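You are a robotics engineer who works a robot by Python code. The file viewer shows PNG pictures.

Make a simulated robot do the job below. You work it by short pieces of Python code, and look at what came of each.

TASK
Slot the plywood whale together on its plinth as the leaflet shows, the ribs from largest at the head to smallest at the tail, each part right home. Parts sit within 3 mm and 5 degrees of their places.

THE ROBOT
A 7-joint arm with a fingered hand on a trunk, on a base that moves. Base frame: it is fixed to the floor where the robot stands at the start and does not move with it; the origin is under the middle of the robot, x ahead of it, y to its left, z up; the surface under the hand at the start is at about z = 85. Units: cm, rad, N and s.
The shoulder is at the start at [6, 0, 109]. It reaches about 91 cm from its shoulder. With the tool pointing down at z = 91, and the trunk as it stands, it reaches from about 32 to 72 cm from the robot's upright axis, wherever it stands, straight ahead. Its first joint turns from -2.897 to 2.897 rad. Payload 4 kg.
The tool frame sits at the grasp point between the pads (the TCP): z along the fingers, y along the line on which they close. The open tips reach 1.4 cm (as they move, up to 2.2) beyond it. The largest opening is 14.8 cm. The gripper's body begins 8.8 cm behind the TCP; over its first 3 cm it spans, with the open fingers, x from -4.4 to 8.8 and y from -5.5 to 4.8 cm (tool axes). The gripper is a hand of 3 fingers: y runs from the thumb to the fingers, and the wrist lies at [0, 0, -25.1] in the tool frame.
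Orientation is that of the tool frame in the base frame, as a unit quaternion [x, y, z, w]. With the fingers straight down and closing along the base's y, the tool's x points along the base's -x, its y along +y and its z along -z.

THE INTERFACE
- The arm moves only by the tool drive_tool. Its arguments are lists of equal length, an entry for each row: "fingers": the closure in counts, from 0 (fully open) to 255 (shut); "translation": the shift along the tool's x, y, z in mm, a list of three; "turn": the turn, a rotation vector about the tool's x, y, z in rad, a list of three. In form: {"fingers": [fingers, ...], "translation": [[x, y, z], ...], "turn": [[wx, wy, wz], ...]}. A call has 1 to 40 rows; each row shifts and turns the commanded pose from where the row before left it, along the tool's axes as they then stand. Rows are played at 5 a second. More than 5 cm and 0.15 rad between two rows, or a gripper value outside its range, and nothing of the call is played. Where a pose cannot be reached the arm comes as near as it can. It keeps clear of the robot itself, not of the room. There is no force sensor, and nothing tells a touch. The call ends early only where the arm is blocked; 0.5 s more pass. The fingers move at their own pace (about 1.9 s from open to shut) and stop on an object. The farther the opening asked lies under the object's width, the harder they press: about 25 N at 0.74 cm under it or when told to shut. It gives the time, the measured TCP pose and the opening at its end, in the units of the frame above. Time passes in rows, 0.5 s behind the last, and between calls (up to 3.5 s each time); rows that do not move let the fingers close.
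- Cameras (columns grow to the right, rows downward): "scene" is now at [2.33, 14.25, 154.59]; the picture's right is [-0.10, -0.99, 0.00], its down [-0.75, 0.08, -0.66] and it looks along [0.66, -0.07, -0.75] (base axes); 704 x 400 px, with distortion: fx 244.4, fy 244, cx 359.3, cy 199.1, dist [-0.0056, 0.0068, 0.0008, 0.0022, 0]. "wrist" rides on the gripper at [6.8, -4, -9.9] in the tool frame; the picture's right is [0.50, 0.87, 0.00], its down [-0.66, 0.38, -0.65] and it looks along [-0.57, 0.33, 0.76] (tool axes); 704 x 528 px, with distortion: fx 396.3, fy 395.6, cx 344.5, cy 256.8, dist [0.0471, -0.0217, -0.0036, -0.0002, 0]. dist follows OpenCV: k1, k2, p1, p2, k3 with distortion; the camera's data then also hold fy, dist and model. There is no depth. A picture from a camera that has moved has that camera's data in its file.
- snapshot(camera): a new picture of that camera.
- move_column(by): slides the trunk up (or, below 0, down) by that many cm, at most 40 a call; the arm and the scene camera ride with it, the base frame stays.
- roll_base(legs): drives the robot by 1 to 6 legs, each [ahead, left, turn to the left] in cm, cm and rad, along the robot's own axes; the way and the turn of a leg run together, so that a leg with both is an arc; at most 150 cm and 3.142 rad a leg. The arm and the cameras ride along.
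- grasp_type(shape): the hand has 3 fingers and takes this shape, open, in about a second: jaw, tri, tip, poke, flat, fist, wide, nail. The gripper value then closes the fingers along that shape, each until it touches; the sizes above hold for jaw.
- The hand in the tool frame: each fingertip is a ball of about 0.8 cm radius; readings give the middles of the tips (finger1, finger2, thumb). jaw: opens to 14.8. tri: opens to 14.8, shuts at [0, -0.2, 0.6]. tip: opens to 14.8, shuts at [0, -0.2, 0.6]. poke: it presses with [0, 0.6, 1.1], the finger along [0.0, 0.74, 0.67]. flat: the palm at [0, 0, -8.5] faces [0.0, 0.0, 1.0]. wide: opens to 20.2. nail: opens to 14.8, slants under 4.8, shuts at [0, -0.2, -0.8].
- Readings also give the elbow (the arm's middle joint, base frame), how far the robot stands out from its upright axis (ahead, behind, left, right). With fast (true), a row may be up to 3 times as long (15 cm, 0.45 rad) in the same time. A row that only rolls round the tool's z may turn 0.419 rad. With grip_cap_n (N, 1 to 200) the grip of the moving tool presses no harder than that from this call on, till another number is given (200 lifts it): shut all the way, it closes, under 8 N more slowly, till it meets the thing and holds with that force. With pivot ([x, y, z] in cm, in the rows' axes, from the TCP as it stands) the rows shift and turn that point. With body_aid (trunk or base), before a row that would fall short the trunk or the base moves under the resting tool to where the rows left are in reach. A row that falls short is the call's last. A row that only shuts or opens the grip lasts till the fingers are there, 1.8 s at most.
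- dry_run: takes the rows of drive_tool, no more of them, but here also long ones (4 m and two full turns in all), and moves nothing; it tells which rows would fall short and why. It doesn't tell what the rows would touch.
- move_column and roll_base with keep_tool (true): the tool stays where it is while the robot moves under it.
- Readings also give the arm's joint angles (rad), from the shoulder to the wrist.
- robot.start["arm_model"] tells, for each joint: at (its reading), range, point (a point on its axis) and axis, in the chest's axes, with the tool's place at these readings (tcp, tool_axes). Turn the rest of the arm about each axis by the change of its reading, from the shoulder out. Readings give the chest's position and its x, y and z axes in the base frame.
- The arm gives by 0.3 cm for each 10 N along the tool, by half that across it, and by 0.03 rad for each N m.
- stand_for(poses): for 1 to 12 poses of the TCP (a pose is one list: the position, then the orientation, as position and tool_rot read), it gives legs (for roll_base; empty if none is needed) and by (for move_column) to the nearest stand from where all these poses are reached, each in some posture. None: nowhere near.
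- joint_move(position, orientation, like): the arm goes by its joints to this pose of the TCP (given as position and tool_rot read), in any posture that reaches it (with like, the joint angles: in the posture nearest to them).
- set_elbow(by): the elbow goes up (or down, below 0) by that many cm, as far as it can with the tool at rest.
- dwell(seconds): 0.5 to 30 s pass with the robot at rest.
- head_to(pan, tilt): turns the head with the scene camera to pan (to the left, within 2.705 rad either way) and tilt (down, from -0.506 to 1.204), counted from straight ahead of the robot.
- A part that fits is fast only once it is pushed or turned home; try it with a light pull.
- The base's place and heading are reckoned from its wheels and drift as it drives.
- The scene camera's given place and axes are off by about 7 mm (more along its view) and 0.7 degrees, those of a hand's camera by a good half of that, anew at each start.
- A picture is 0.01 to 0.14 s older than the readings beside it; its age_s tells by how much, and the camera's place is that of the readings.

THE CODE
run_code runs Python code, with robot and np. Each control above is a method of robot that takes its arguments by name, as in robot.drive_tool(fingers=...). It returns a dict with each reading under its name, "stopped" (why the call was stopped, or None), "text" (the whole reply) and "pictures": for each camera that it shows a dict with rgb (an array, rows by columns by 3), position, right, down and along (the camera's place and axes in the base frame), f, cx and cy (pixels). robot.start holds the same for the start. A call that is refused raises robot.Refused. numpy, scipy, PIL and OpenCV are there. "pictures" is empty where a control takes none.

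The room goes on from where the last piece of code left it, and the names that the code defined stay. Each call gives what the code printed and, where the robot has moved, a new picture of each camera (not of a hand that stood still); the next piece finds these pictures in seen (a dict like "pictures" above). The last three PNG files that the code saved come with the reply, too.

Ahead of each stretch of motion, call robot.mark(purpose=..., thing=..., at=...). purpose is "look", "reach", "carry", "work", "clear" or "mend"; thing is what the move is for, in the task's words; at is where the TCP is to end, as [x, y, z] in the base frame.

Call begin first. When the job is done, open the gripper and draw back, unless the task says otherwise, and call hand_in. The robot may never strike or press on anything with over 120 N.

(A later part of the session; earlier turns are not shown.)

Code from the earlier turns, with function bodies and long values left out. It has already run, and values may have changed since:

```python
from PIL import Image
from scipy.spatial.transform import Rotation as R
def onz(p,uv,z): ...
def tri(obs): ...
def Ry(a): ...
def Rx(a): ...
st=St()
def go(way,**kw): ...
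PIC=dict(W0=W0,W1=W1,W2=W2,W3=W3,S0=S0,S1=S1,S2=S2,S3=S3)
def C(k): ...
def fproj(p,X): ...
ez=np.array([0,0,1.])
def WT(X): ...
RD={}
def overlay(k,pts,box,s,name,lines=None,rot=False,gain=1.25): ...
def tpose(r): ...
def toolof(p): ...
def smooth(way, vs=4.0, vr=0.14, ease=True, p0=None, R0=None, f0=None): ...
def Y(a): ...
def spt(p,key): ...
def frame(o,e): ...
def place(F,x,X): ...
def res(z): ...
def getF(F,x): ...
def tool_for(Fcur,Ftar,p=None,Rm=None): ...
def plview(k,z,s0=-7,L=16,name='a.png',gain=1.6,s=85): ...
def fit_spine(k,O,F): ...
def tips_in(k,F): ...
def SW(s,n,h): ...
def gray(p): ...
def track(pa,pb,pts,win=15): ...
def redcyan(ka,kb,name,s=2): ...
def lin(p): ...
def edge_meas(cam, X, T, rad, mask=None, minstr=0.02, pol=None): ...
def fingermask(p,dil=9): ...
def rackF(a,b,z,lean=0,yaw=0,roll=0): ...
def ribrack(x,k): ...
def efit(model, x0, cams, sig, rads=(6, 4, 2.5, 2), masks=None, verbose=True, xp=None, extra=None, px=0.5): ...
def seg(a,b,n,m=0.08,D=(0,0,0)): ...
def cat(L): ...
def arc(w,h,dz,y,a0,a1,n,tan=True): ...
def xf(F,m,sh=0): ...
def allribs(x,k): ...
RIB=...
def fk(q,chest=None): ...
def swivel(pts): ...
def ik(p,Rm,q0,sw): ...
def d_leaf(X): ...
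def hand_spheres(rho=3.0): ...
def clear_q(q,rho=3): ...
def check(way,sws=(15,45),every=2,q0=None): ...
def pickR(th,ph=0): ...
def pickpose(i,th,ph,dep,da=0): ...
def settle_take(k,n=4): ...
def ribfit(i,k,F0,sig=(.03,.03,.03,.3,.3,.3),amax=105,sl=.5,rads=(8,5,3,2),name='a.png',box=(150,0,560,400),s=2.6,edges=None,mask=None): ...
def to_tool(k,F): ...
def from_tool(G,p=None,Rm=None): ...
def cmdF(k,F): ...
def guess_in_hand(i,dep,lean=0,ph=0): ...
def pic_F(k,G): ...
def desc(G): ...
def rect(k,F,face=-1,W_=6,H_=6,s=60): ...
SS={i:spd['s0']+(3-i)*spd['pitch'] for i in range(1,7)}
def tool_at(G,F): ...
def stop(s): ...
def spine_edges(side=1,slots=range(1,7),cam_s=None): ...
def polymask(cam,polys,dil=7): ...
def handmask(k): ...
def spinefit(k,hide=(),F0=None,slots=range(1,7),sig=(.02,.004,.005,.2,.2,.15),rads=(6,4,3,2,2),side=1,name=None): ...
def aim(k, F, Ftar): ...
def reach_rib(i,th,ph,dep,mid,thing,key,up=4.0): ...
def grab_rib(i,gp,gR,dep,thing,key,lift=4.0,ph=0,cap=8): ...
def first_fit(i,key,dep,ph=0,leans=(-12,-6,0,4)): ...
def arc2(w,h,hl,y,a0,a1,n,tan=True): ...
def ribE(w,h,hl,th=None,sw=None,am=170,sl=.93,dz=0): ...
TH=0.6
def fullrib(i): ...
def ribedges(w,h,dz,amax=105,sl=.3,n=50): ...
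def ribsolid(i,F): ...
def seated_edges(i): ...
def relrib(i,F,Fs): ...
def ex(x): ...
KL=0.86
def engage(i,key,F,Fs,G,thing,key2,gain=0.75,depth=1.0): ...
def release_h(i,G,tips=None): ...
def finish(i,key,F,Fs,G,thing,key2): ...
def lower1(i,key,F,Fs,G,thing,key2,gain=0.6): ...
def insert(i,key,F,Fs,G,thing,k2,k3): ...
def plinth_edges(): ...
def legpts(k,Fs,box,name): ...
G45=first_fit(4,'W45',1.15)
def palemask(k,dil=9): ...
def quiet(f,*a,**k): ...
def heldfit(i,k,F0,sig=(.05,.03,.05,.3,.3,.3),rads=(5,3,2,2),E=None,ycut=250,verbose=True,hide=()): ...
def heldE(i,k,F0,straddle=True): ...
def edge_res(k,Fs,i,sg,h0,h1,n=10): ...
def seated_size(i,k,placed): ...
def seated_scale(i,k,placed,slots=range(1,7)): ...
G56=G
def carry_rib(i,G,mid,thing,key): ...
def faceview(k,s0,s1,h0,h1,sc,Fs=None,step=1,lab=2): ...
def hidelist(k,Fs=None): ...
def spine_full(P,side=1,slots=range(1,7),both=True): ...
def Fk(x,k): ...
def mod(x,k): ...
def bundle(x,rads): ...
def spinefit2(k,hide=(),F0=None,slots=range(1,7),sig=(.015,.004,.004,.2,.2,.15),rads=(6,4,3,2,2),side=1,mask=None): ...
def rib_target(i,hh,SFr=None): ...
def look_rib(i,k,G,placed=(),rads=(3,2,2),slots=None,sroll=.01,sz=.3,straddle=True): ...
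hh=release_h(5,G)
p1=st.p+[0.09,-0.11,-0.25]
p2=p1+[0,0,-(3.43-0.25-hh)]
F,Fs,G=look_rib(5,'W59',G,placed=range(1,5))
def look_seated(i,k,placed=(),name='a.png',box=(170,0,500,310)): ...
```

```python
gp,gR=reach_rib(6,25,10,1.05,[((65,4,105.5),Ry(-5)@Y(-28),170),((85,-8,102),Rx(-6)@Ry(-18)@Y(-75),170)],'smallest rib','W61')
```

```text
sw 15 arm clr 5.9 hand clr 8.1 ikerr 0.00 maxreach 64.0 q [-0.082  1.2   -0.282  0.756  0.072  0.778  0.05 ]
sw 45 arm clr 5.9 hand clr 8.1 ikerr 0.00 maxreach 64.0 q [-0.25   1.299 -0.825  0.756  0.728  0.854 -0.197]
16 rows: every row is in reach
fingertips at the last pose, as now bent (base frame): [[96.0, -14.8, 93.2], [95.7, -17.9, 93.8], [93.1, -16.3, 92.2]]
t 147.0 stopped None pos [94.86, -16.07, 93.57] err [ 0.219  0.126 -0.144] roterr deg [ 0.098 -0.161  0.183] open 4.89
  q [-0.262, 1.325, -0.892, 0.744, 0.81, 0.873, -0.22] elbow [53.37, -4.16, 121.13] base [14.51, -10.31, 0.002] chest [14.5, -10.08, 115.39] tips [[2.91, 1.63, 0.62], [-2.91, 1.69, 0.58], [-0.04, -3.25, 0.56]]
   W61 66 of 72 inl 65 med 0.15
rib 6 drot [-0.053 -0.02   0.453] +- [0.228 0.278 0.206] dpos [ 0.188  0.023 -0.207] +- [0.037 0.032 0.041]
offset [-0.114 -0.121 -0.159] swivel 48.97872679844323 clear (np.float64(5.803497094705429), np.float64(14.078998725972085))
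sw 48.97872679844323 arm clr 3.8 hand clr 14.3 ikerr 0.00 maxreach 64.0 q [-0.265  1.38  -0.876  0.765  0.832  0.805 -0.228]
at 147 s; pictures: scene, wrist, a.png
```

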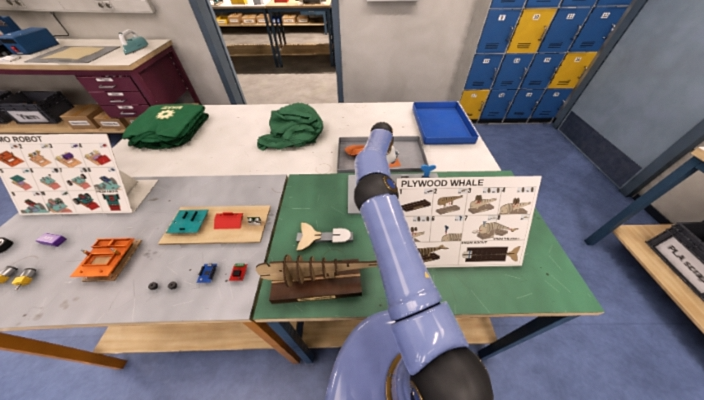

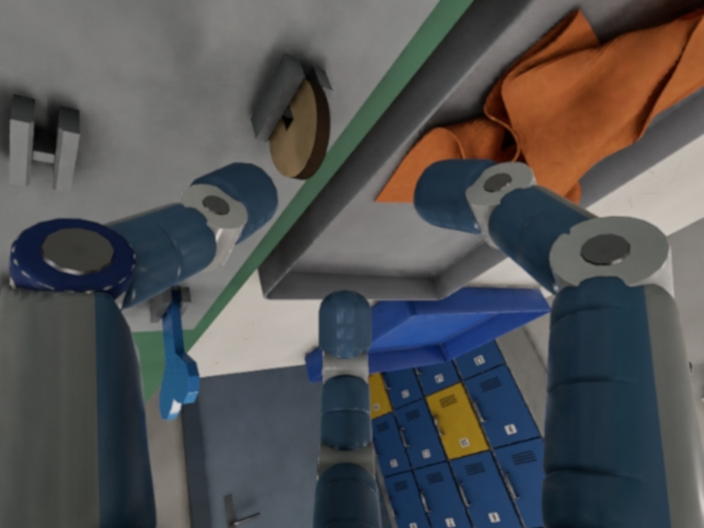

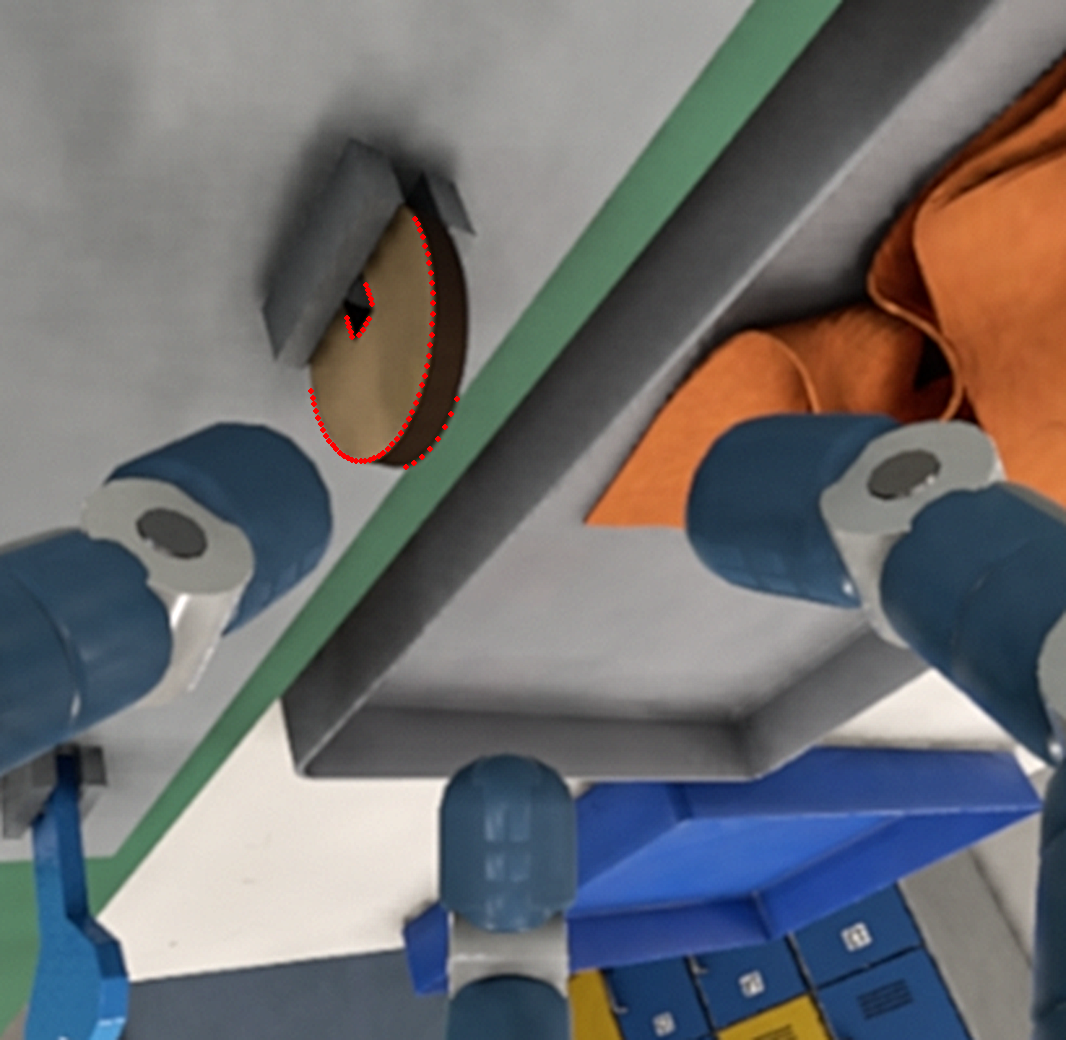

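```python
try: print(tri([C('W61'),C('W55')],[(267,297),(369,405)]))
except Exception as e: print(e)
for z in(85.3,87,88,89,90): print(z,np.round(WT(onz(C('W61'),np.array([[267.,297],[530,2]]),z)[0]),1),np.round(WT(onz(C('W61'),np.array([[267.,297],[530,2]]),z)[1]),1))
print('tray foot',np.round([WT(v) for v in onz(C('W61'),np.array([[259.,268],[474,2]]),85.3)],1))
H,rh=hand_spheres(3.0);X=gp+H@gR.T;print(np.round(np.c_[[WT(v) for v in X],rh][np.argsort(X[:,2]-rh)[:8]],1))
```

```text
tri() takes 1 positional argument but 2 were given
85.3 [ 26.9 -36.   85.3] [26.3 -8.9 85.3]
87 [ 25.  -32.7  87. ] [24.4 -8.8 87. ]
88 [ 23.8 -30.7  88. ] [23.3 -8.7 88. ]
89 [ 22.7 -28.8  89. ] [22.2 -8.6 89. ]
90 [ 21.5 -26.8  90. ] [21.1 -8.5 90. ]
tray foot [[ 24.  -31.2  85.3]
 [ 23.8 -10.1  85.3]]
[[ 15.8 -16.3  87.9   0.9]
 [ 14.1 -16.2  88.8   1.1]
 [ 19.8 -13.4  89.3   0.9]
 [ 11.8 -15.9  90.6   1.4]
 [ 19.8 -18.6  90.2   0.9]
 [ 19.6 -12.3  90.8   1.1]
 [ 19.6 -19.2  92.    1.1]
 [ 19.1 -10.6  93.2   1.4]]
at 147 s; pictures: none, as the robot has not moved
```

```python
gp=gp+[0,0,0.1]
grab_rib(6,gp,gR,1.05,'smallest rib','W62'); G=first_fit(6,'W62',1.05,ph=10); G62=G
```

```text
t 149.7 stopped None pos [94.61, -16.23, 89.68] err [ 0.083  0.087 -0.054] roterr deg [ 0.102 -0.004  0.167] open 0.96
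  q [-0.253, 1.381, -0.862, 0.744, 0.813, 0.812, -0.218] elbow [53.7, -4.69, 119.74] base [14.5, -10.31, 0.002] chest [14.49, -10.07, 115.38] tips [[0.75, 0.59, 0.39], [-0.64, 0.59, 0.43], [0.09, -1.29, 0.61]]
t 151.2 stopped None pos [94.59, -16.28, 93.72] err [ 0.063  0.037 -0.014] roterr deg [ 0.021 -0.08   0.158] open 0.69
  q [-0.272, 1.312, -0.904, 0.768, 0.826, 0.873, -0.237] elbow [53.24, -4.17, 121.24] base [14.51, -10.31, 0.002] chest [14.47, -9.98, 115.02] tips [[0.71, 0.54, 0.41], [-0.58, 0.47, 0.35], [0.09, -1.29, 0.61]]
   W62 57 of 134 inl 57 med 0.07
rib 6 drot [0.024 0.059 0.051] +- [0.208 1.277 0.31 ] dpos [-0.02  -0.008  0.031] +- [0.093 0.04  0.144]
in hand: o [ 0.19  -0.405  1.451] lean,roll,yaw [1.171 9.744 0.944]
at 151 s; pictures: scene, wrist, b.png, a.png
```

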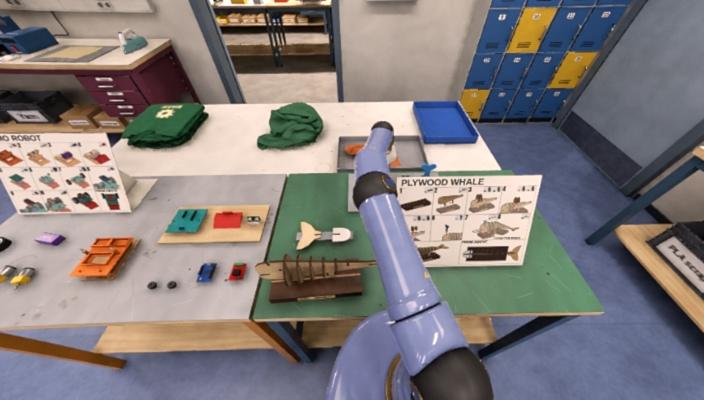

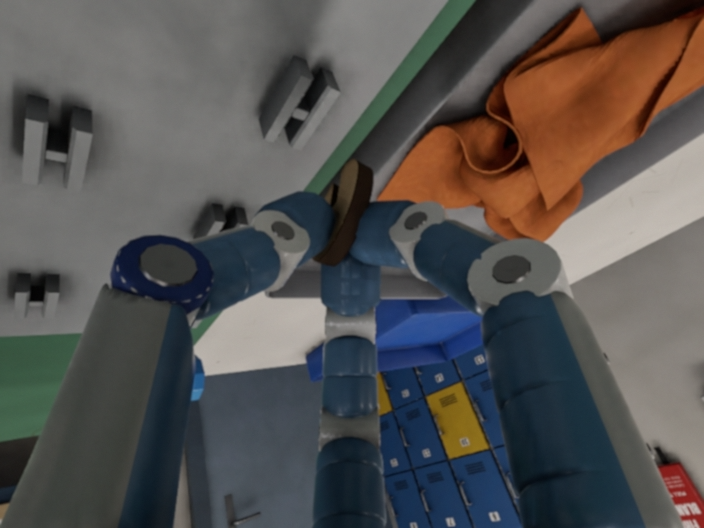

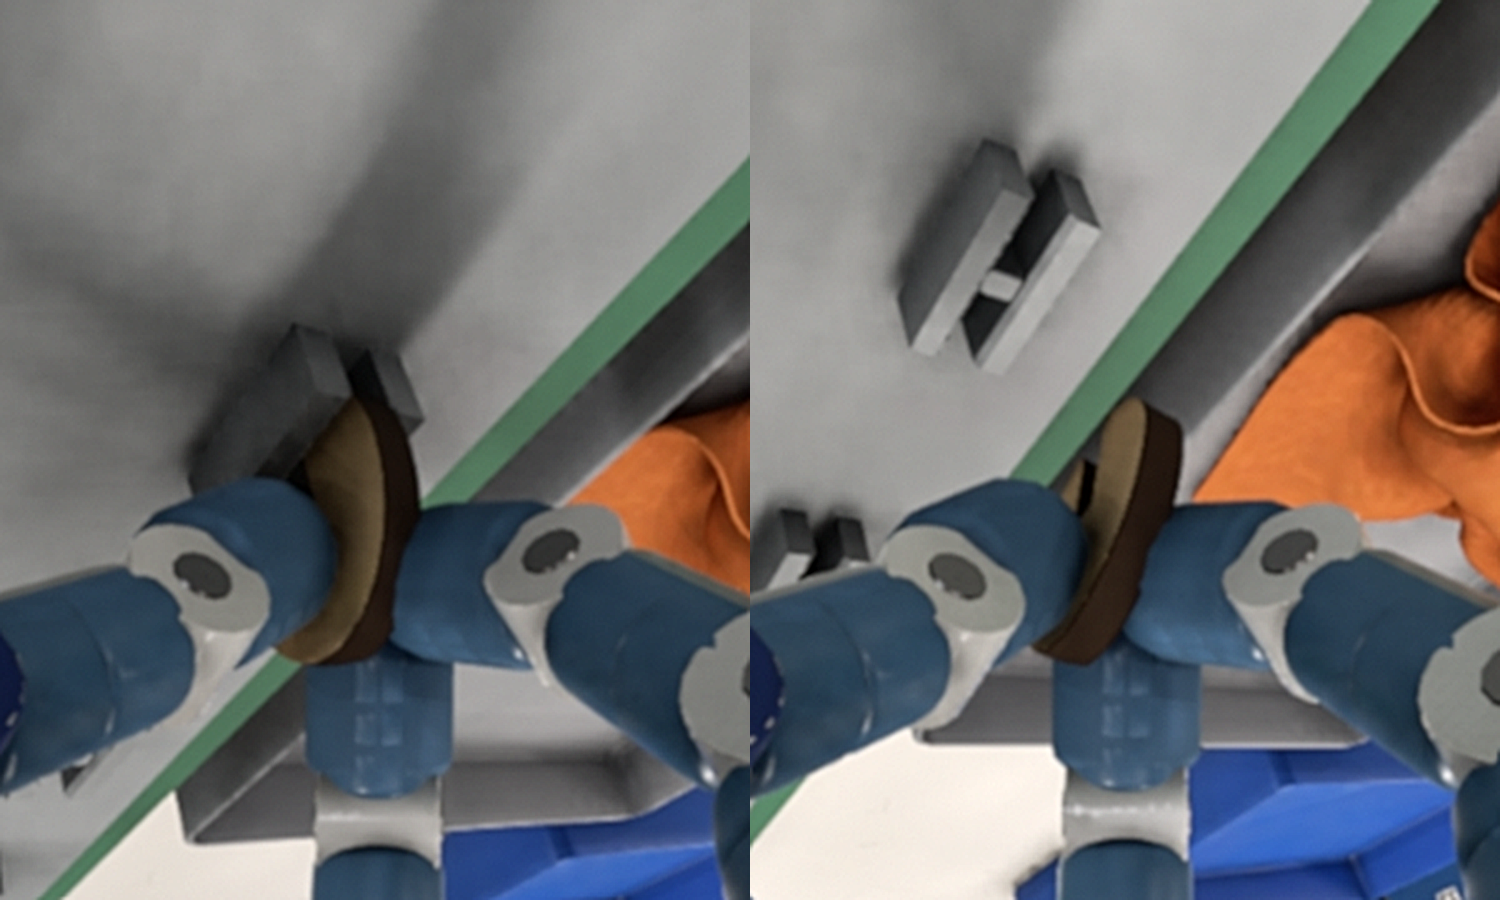

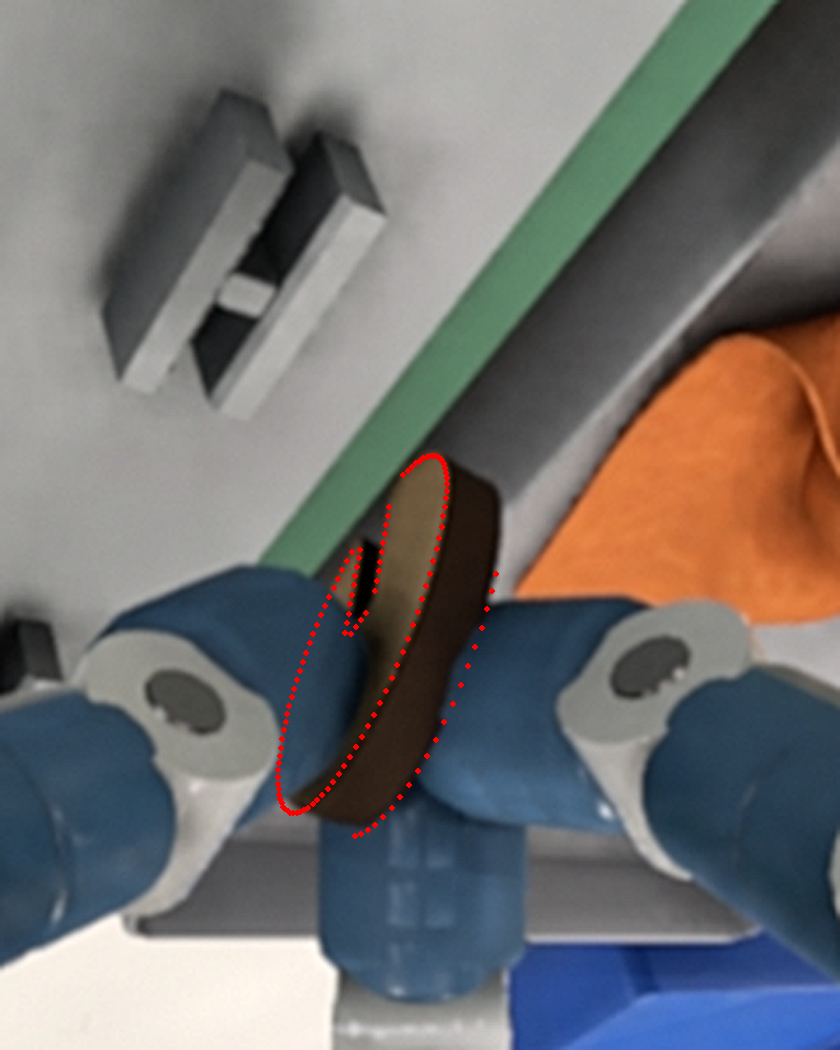

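```python
def rib_sil(i,k,F0,straddle=False):
    # visible edges of a held rib, with rim end caps; returns edges and a flag for "ignore finger mask"
    d=RIB[i];w,h=d['w'],d['h'];cl=F0[1].T@(C(k)['position']-F0[0])
    a=np.radians(np.arange(-180,180,0.5));hh=np.where(np.cos(a)>0,h,KL*h)
    P=np.c_[w*np.sin(a),hh*np.cos(a)];N=np.c_[np.sin(a)/w,np.cos(a)/hh];vis=((cl[[0,2]]-P)*N).sum(1)>0
    a0,a1=np.degrees(a[vis].min()),np.degrees(a[vis].max());near=np.sign(cl[0])
    E1=heldE(i,k,F0,straddle);keep=E1[0][:,1]<0;E1=tuple(v[keep] for v in E1)
    E2=arc2(w,h,KL*h,TH/2,a0+8,a1-8,40,False)
    caps=[]
    for aa in(a0,a1):
        X=arc2(w,h,KL*h,0,aa,aa,1)[0][0];caps.append(seg(X+[0,-TH/2,0],X+[0,TH/2,0],8,.15))
    E3=cat(caps)
    Xt=(xf(F0,E2)[0]-toolof(PIC[k])[0])@toolof(PIC[k])[1]
    free2=(Xt[:,0]<-0.1)&(Xt[:,2]<-0.2)
    return cat([E1,E2,E3]),np.r_[np.zeros(len(E1[0]),bool),free2,np.ones(len(E3[0]),bool)]
def heldfit2(i,k,F0,sig=(.05,.03,.05,.3,.3,.3),rads=(5,3,2,2),straddle=False,verbose=True,sil=None):
    c=C(k);m=fingermask(PIC[k],5)
    E,free=(rib_sil if sil is None else sil)(i,k,F0,straddle)
    q=fproj(c,xf(F0,E)[0]).round().astype(int);keep=free|~m[q[:,1],q[:,0]];E=tuple(v[keep] for v in E)
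    Fx=lambda x:(F0[0]+F0[1]@x[3:],F0[1]@R.from_rotvec(x[:3]).as_matrix())
    x,sd,M=efit(lambda x,k:xf(Fx(x),E),np.zeros(6),{k:c},sig,rads=rads,verbose=verbose)
    if verbose: print('sd',np.round(np.degrees(sd[:3]),2),np.round(sd[3:],3))
    return Fx(x),xf(Fx(x),E)[0][M[k][2]]
ims=[]
for i,k,g in((4,'W45',G45),(5,'W56',G56),(6,'W62',G62)):
    F=pic_F(k,g)
    for it in range(2): F,X=heldfit2(i,k,F,rads=(5,3,2,2) if it==0 else (2,2),verbose=it==1)
    desc(to_tool(k,F));ims.append(np.array(overlay(k,X,(290,120,400,290),5.5,None)))
    if i==4: print('old fit, new size:');desc(to_tool(k,heldfit(4,k,F,verbose=False)[0]))
Image.fromarray(np.hstack(ims)).save('a.png');G=G62=to_tool('W62',F)
```

```text
W45 116 of 148 inl 111 med 0.16
sd [0.09 0.53 0.12] [0.014 0.006 0.025]
in hand: o [-0.142 -0.352  2.691] lean,roll,yaw [2.364 0.908 0.777]
old fit, new size:
in hand: o [-0.2   -0.326  2.783] lean,roll,yaw [2.239 1.41  0.629]
   W56 115 of 134 inl 112 med 0.18
sd [0.11 0.51 0.16] [0.012 0.008 0.022]
in hand: o [-0.045 -0.596  2.097] lean,roll,yaw [-3.099  0.136  0.227]
   W62 101 of 121 inl 98 med 0.17
sd [0.16 0.8  0.19] [0.021 0.009 0.029]
in hand: o [ 0.182 -0.382  1.526] lean,roll,yaw [1.231 7.683 1.187]
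at 151 s; pictures: a.png
```

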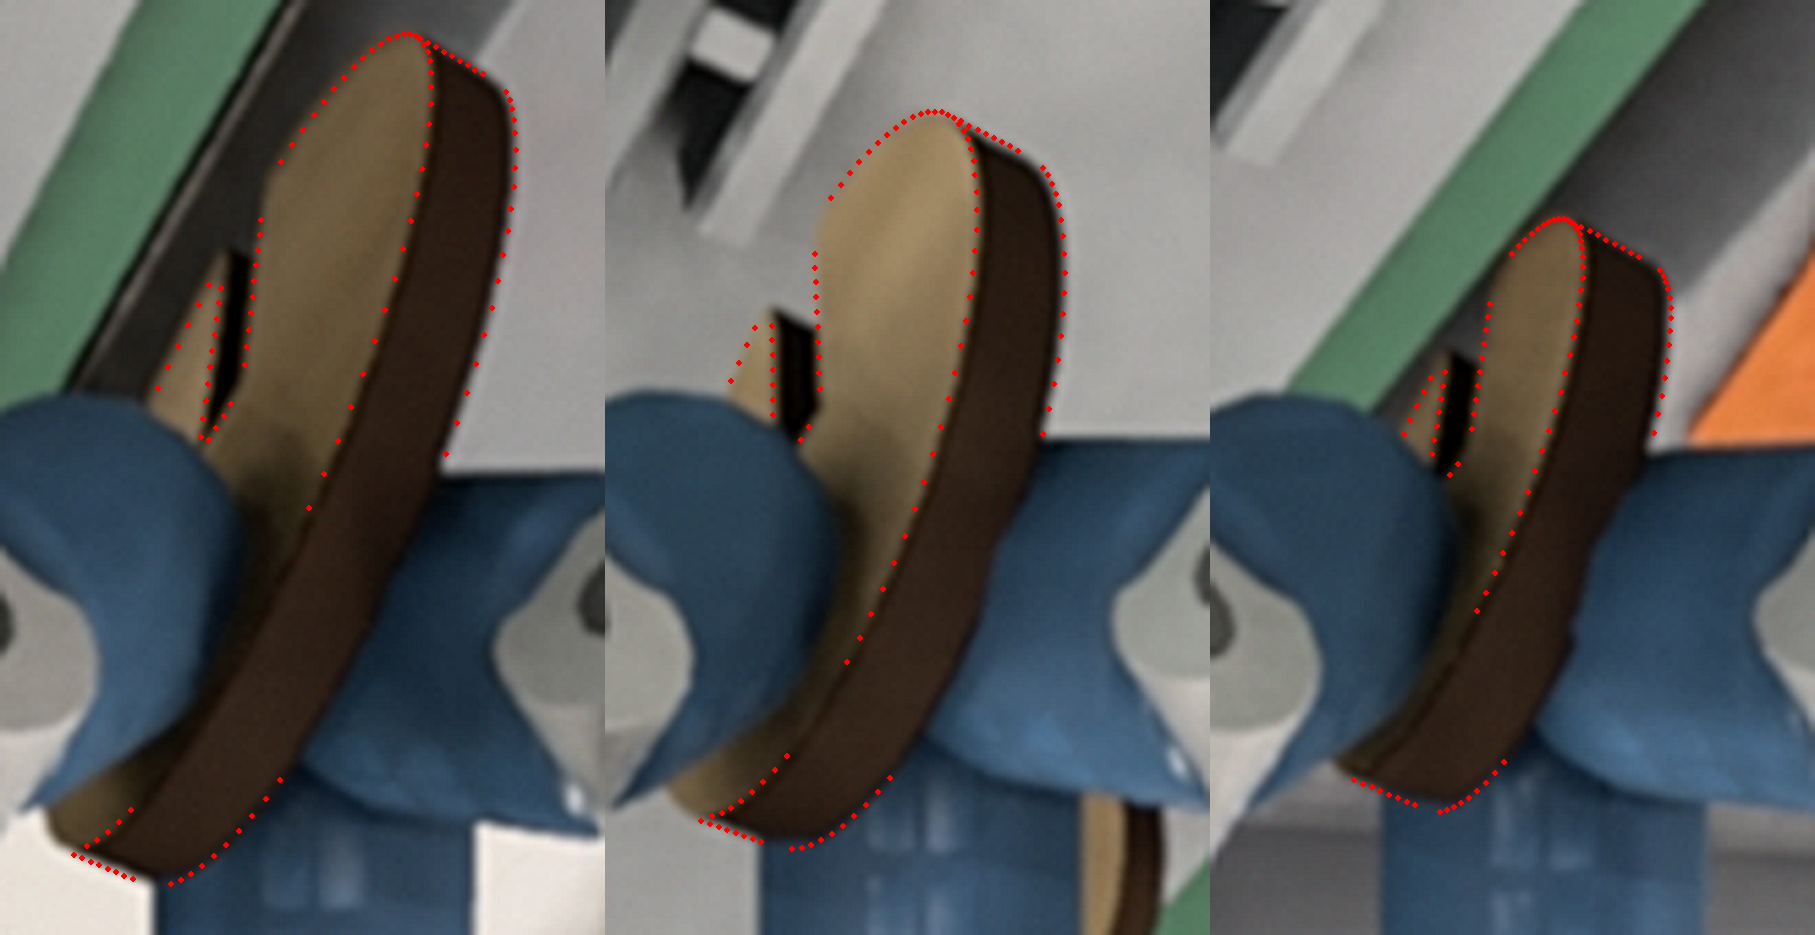

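```python
def look_rib(i,k,G,placed=(),rads=(3,2,2),slots=None,sroll=.01,sz=.3,straddle=True):
    F,X=heldfit2(i,k,pic_F(k,G),sig=(.05,sroll,.05,.3,.3,sz),rads=rads,straddle=straddle)
    Fs,Xs=spinefit2(k,[ribsolid(i,F)]+[ribsolid(j,rib_target(j,0)) for j in placed],slots=range(i,7));relrib(i,F,Fs)
    G=to_tool(k,F);desc(G)
    overlay(k,np.vstack([Xs,X]),(170,0,500,310),3.6,'a.png');return F,Fs,G
print(tool_at(G,rib_target(6,5))[1][:,2])
F,Fs,G=carry_rib(6,G,[((91.5,-12.5,98.5),Rx(-6)@Ry(-20)@Y(-90),255),((81,-3,103.5),Ry(-8)@Y(-68),255),((69,2,104.5),Ry(-2)@Y(-36),255)],'smallest rib','W63')
```

```text
[ 0.133 -0.025 -0.991]
sw 15 arm clr 7.3 hand clr 9.7 ikerr 0.00 maxreach 63.7 q [-1.656  0.256 -1.283  2.336  0.291  0.636 -1.355]
sw 45 arm clr 7.1 hand clr 9.7 ikerr 0.00 maxreach 63.7 q [-1.775  0.726 -1.618  2.336  0.903  0.92  -1.933]
19 rows: every row is in reach
fingertips at the last pose, as now bent (base frame): [[50.5, 3.8, 101.0], [51.7, 3.8, 101.1], [51.1, 2.0, 100.9]]
t 155.4 stopped None pos [51.26, 3.37, 101.55] err [ 0.255 -0.014  0.025] roterr deg [-0.107  0.344 -0.133] open 0.67
  q [-1.26, 0.14, -0.831, 2.328, 0.044, 0.613, -1.119] elbow [25.06, -4.13, 148.2] base [14.51, -10.31, 0.002] chest [14.43, -10.04, 115.18] tips [[0.71, 0.54, 0.41], [-0.58, 0.47, 0.35], [-0.04, -1.18, 0.6]]
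   W63 96 of 118 inl 93 med 0.19
sd [0.15 0.89 0.18] [0.022 0.009 0.03 ]
   W63 108 of 263 inl 106 med 0.09
spine drot [-0.126 -0.187  0.005] +- [0.111 0.121 0.077] dpos [0.082 0.038 0.139] +- [0.006 0.021 0.036]
rib rel slot (x across, y along, up): centre [ 0.128 -0.028  5.144] mouth [ 0.076 -0.008  3.282] lean,roll,yaw [ 0.631  1.609 -0.076]
in hand: o [ 0.187 -0.35   1.51 ] lean,roll,yaw [2.747 8.538 1.381]
at 155 s; pictures: scene, wrist, a.png
```

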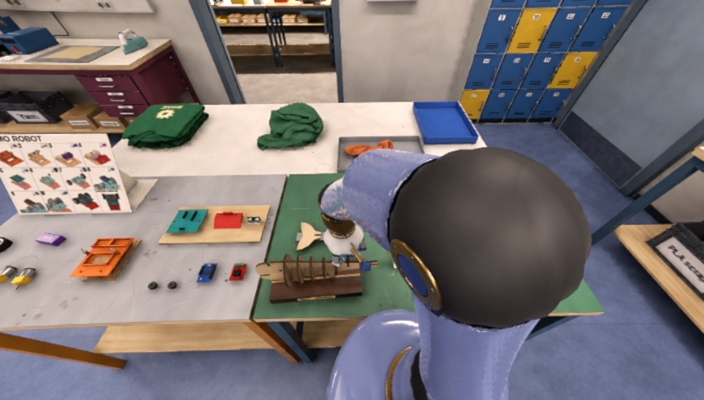

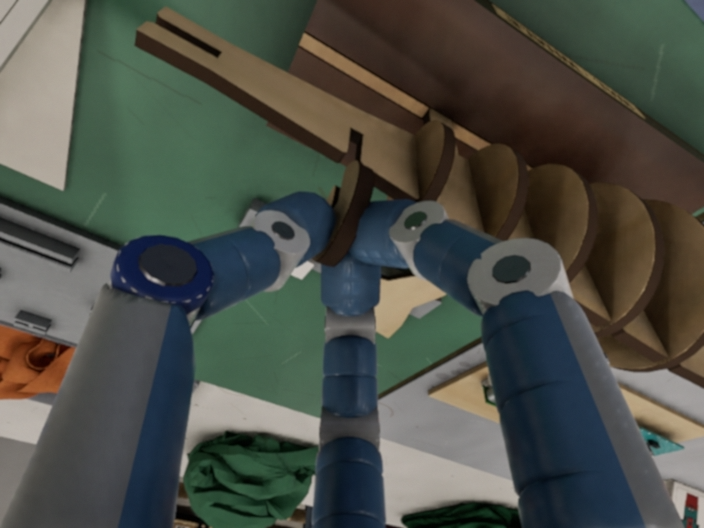

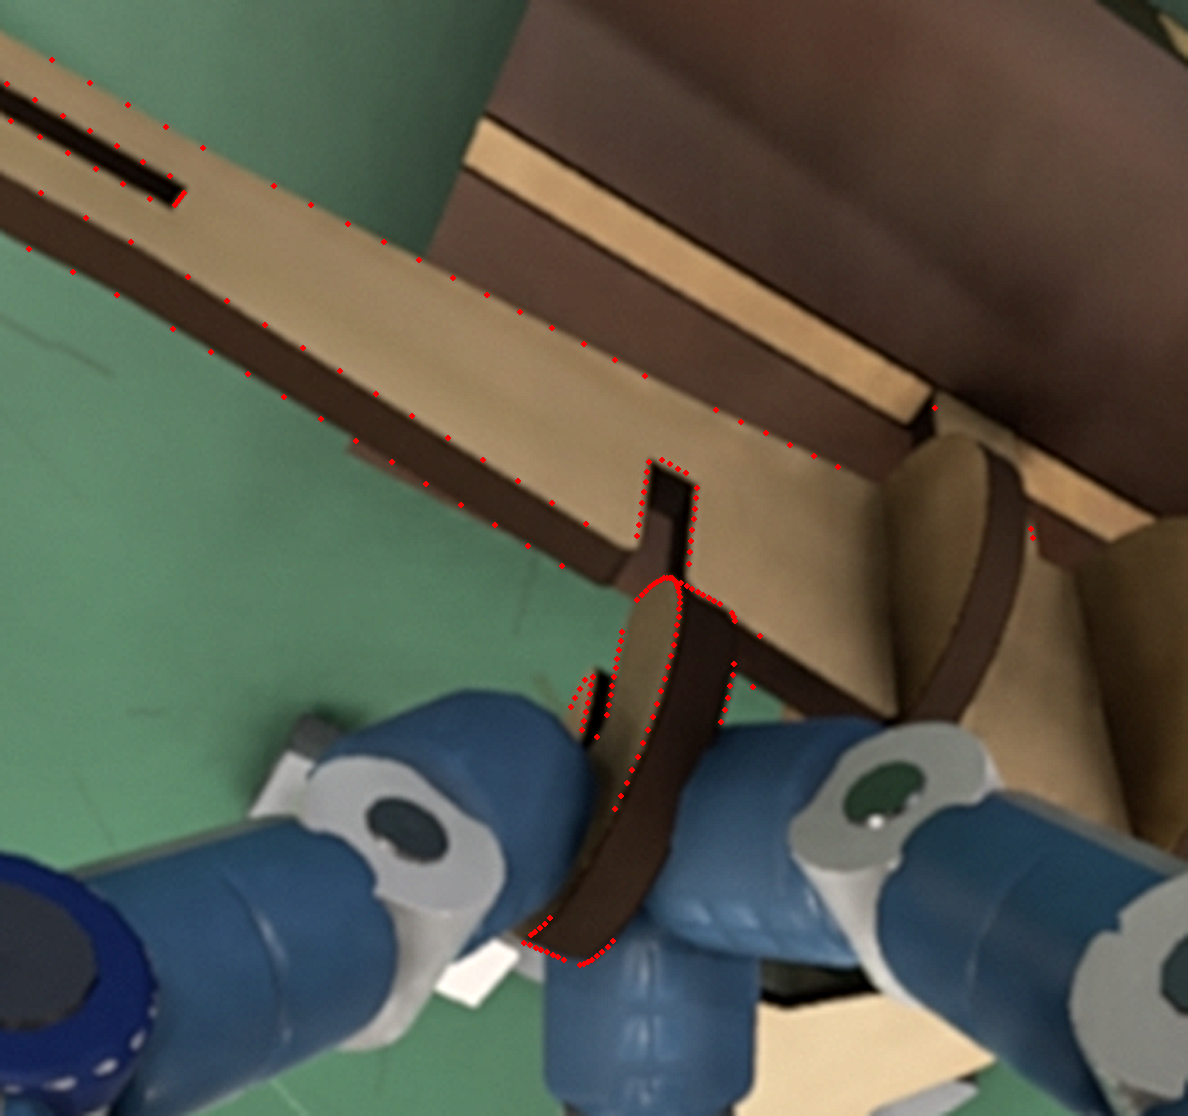

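```python
def lower1(i,key,F,Fs,G,thing,key2,gain=0.85,bias=(0,-0.08,0),above=0.45):
    top=stop(SS[i])
    pa,Ra=aim(key,F,rib_target(i,top+KL*RIB[i]['h']+0.35,Fs));pb,Rb=aim(key,F,rib_target(i,top+above,Fs))
    c=(rib_target(i,0,Fs)[0]-F[0]+ez*0)*[1,1,0];c=c+ (Fs[1][:,2]*[1,1,0])*(F[0]-Fs[0])[2];c*=(1-gain)
    robot.mark(purpose='carry',thing=thing,at=pb.tolist())
    r=go([(pa-c+np.array(bias)*.5,Ra,255,0.4),(pb-c+bias,Rb,255,0.9)]);settle_take(key2)
    return look_rib(i,key2,G,placed=range(1,i),sroll=.004,sz=.05)
F,Fs,G=lower1(6,'W63',F,Fs,G,'smallest rib','W64');print(release_h(6,G),stop(SS[6]))
```

```text
t 156.5 stopped None pos [51.06, 3.23, 99.14] err [ 0.175 -0.152 -0.019] roterr deg [0.016 0.114 0.369] open 0.67
  q [-1.279, 0.202, -0.843, 2.379, 0.099, 0.499, -1.161] elbow [25.7, -2.19, 147.79] base [14.51, -10.31, 0.002] chest [14.43, -10.05, 115.22] tips [[0.71, 0.54, 0.41], [-0.58, 0.47, 0.35], [-0.04, -1.18, 0.6]]
   W64 71 of 97 inl 70 med 0.15
sd [0.17 0.23 0.25] [0.015 0.01  0.02 ]
   W64 82 of 263 inl 82 med 0.08
spine drot [-0.351 -0.154  0.165] +- [0.147 0.128 0.095] dpos [0.053 0.217 0.132] +- [0.009 0.019 0.028]
rib rel slot (x across, y along, up): centre [ 0.008 -0.043  2.762] mouth [0.005 0.041 0.902] lean,roll,yaw [2.58  0.051 1.158]
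in hand: o [ 0.191 -0.274  1.507] lean,roll,yaw [5.459 8.461 2.084]
2.480974763771351 2.3335432752395056
at 157 s; pictures: scene, wrist, a.png
```

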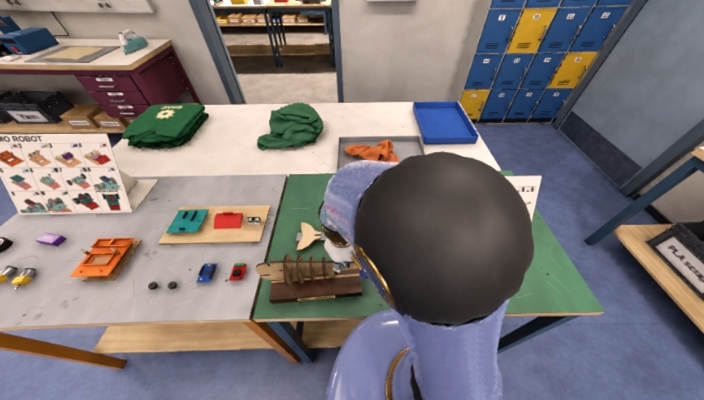

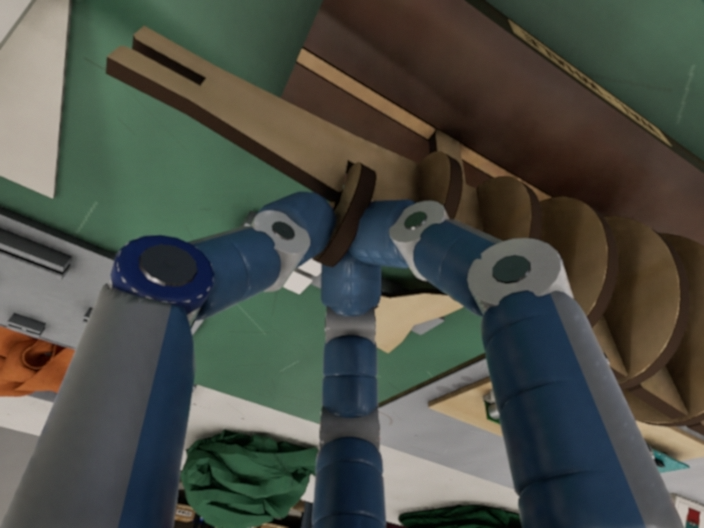

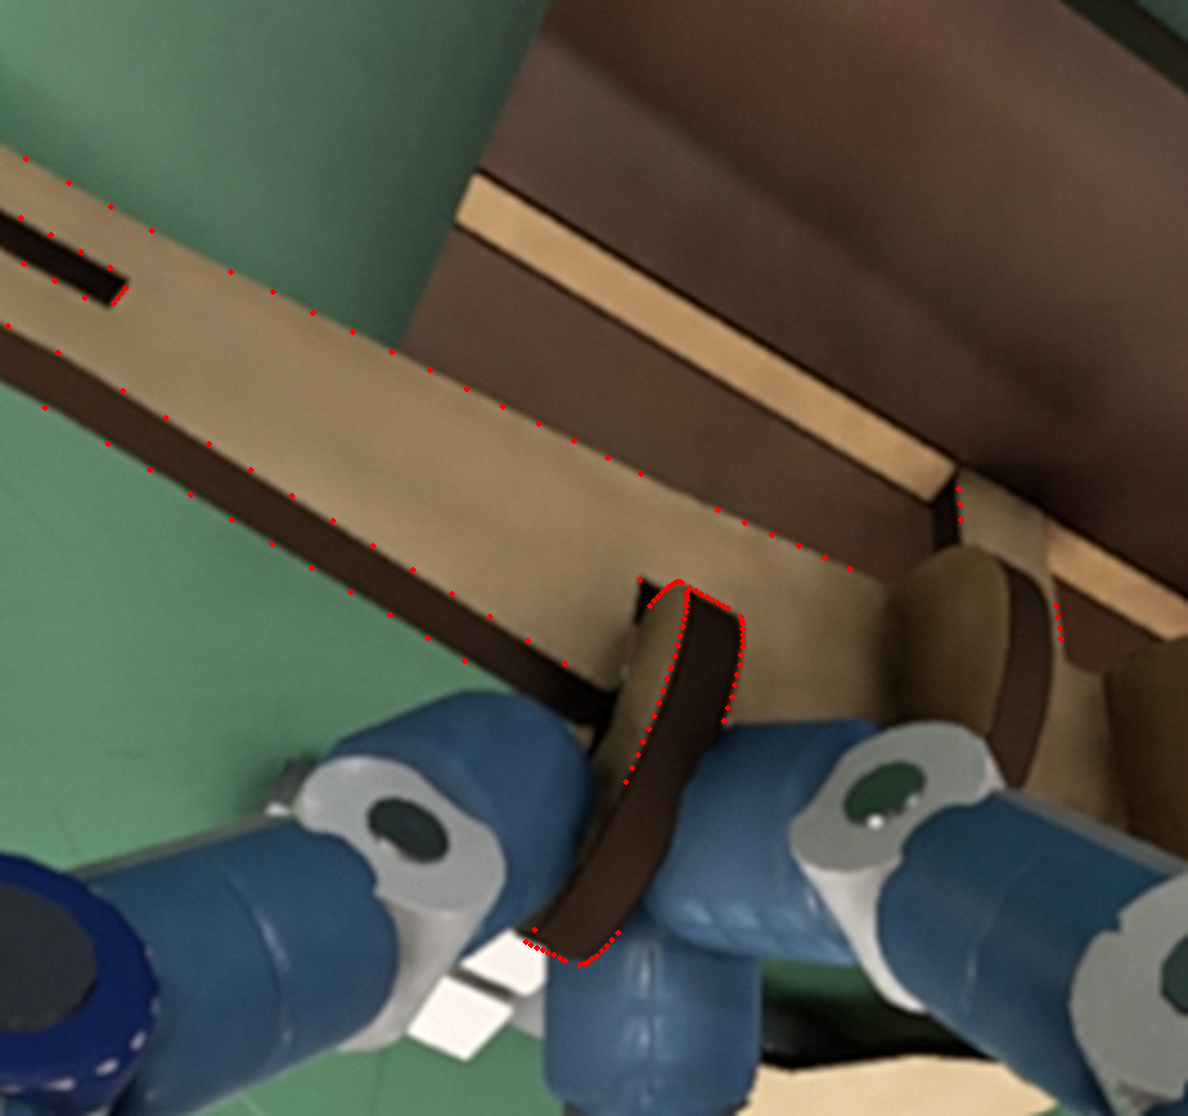

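```python
T=(np.array(st.last['fingertips'])-G[0])@G[1];print(np.round(T,2))
print([round(stop(SS[6]+t[1])+np.sqrt(max(0.8**2-max(abs(t[0])-0.3,0)**2,0))-t[2],2) for t in T])
p=st.p+[0.0,0.11,-0.36]
robot.mark(purpose='work',thing='smallest rib',at=p.tolist())
r=go([(st.p+[0,0.11,-0.1],None,255,0.3),(p,None,255,0.3)]);settle_take('W65')
F,Fs,G=look_rib(6,'W65',G,placed=range(1,6),sroll=.004,sz=.05)
```

```text
[[-0.64  0.92  0.93]
 [ 0.62  0.83  1.19]
 [ 0.06 -0.82  1.01]]
[np.float64(2.28), np.float64(2.01), np.float64(1.99)]
t 157.3 stopped None pos [50.98, 3.41, 98.84] err [ 0.095 -0.082  0.041] roterr deg [-0.098  0.116  0.36 ] open 0.67
  q [-1.269, 0.218, -0.829, 2.381, 0.119, 0.489, -1.173] elbow [26.29, -1.88, 147.91] base [14.51, -10.32, 0.002] chest [14.43, -10.05, 115.22] tips [[0.71, 0.54, 0.41], [-0.58, 0.47, 0.35], [-0.04, -1.18, 0.6]]
   W65 75 of 96 inl 73 med 0.13
sd [0.16 0.23 0.25] [0.015 0.009 0.021]
   W65 79 of 263 inl 79 med 0.10
spine drot [-0.37  -0.121  0.113] +- [0.157 0.135 0.102] dpos [0.115 0.092 0.12 ] +- [0.011 0.018 0.026]
rib rel slot (x across, y along, up): centre [-0.001  0.014  2.373] mouth [-0.005  0.009  0.511] lean,roll,yaw [-0.156  0.133  0.596]
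in hand: o [ 0.195 -0.355  1.496] lean,roll,yaw [2.671 8.479 1.411]
at 157 s; pictures: scene, wrist, a.png
```

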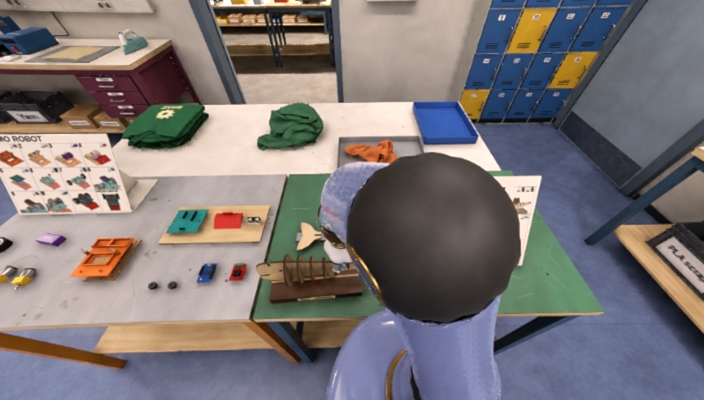

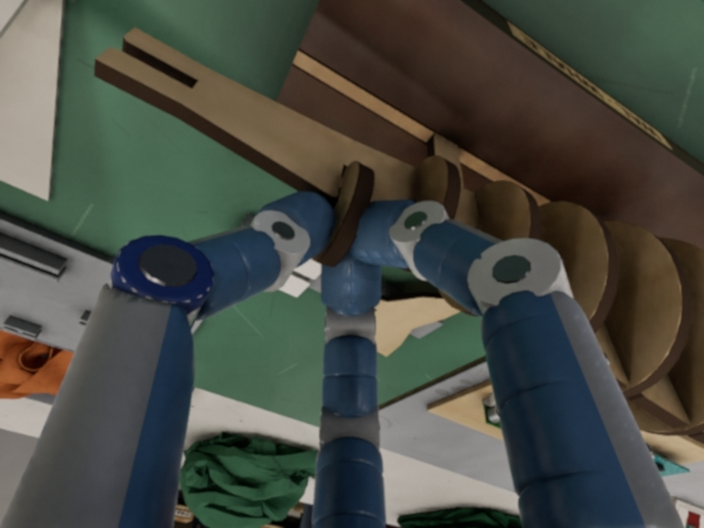

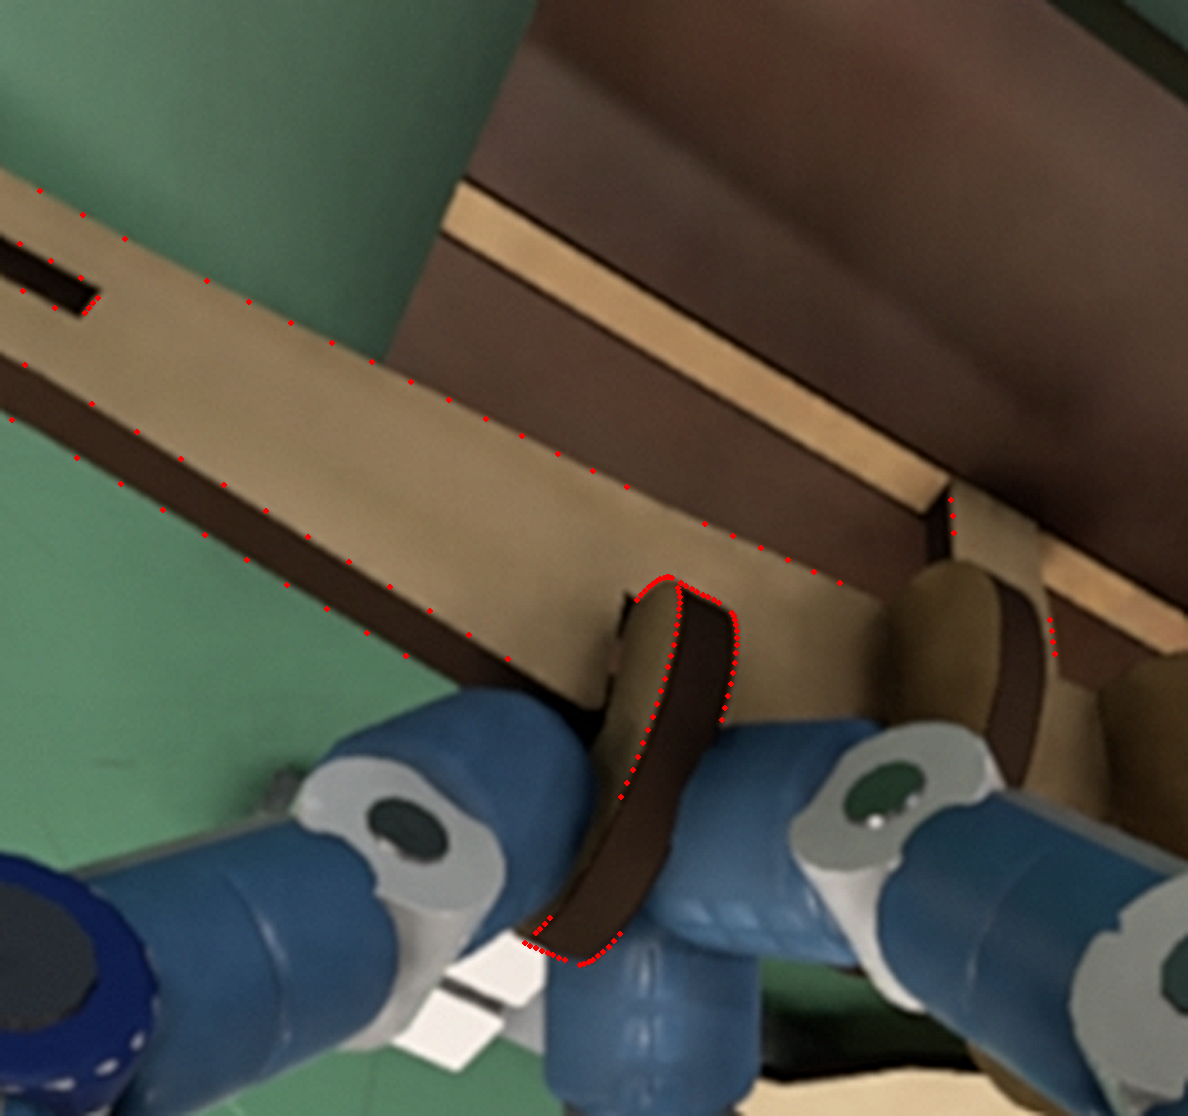

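```python
p=st.p+[0.0,0.0,-0.11]
robot.mark(purpose='work',thing='smallest rib',at=p.tolist())
r=go([(p,None,255,0.3),(p,None,224,1)]);settle_take('W66')
F,Fs=look_seated(6,'W66',placed=range(1,6))
```

```text
t 158.9 stopped None pos [51.02, 3.47, 98.79] err [ 0.135 -0.022  0.101] roterr deg [-0.098  0.116  0.36 ] open 1.87
  q [-1.264, 0.22, -0.826, 2.382, 0.124, 0.483, -1.176] elbow [26.29, -1.88, 147.91] base [14.51, -10.31, 0.002] chest [14.42, -10.06, 115.22] tips [[1.4, 0.87, 0.47], [-1.39, 0.8, 0.59], [0.05, -1.72, 0.59]]
   W66 74 of 243 inl 73 med 0.09
spine drot [-0.367 -0.102  0.16 ] +- [0.179 0.153 0.104] dpos [0.042 0.155 0.125] +- [0.011 0.019 0.028]
   W66 68 of 87 inl 67 med 0.13
rib 6 drot [-1.265 -0.069  0.412] +- [0.325 0.286 0.351] dpos [ 0.004 -0.064  0.071] +- [0.038 0.022 0.047]
rib rel slot (x across, y along, up): centre [ 0.004 -0.064  0.071] mouth [ 0.006 -0.105 -1.791] lean,roll,yaw [-1.265 -0.064  0.413]
at 159 s; pictures: scene, wrist, a.png
```

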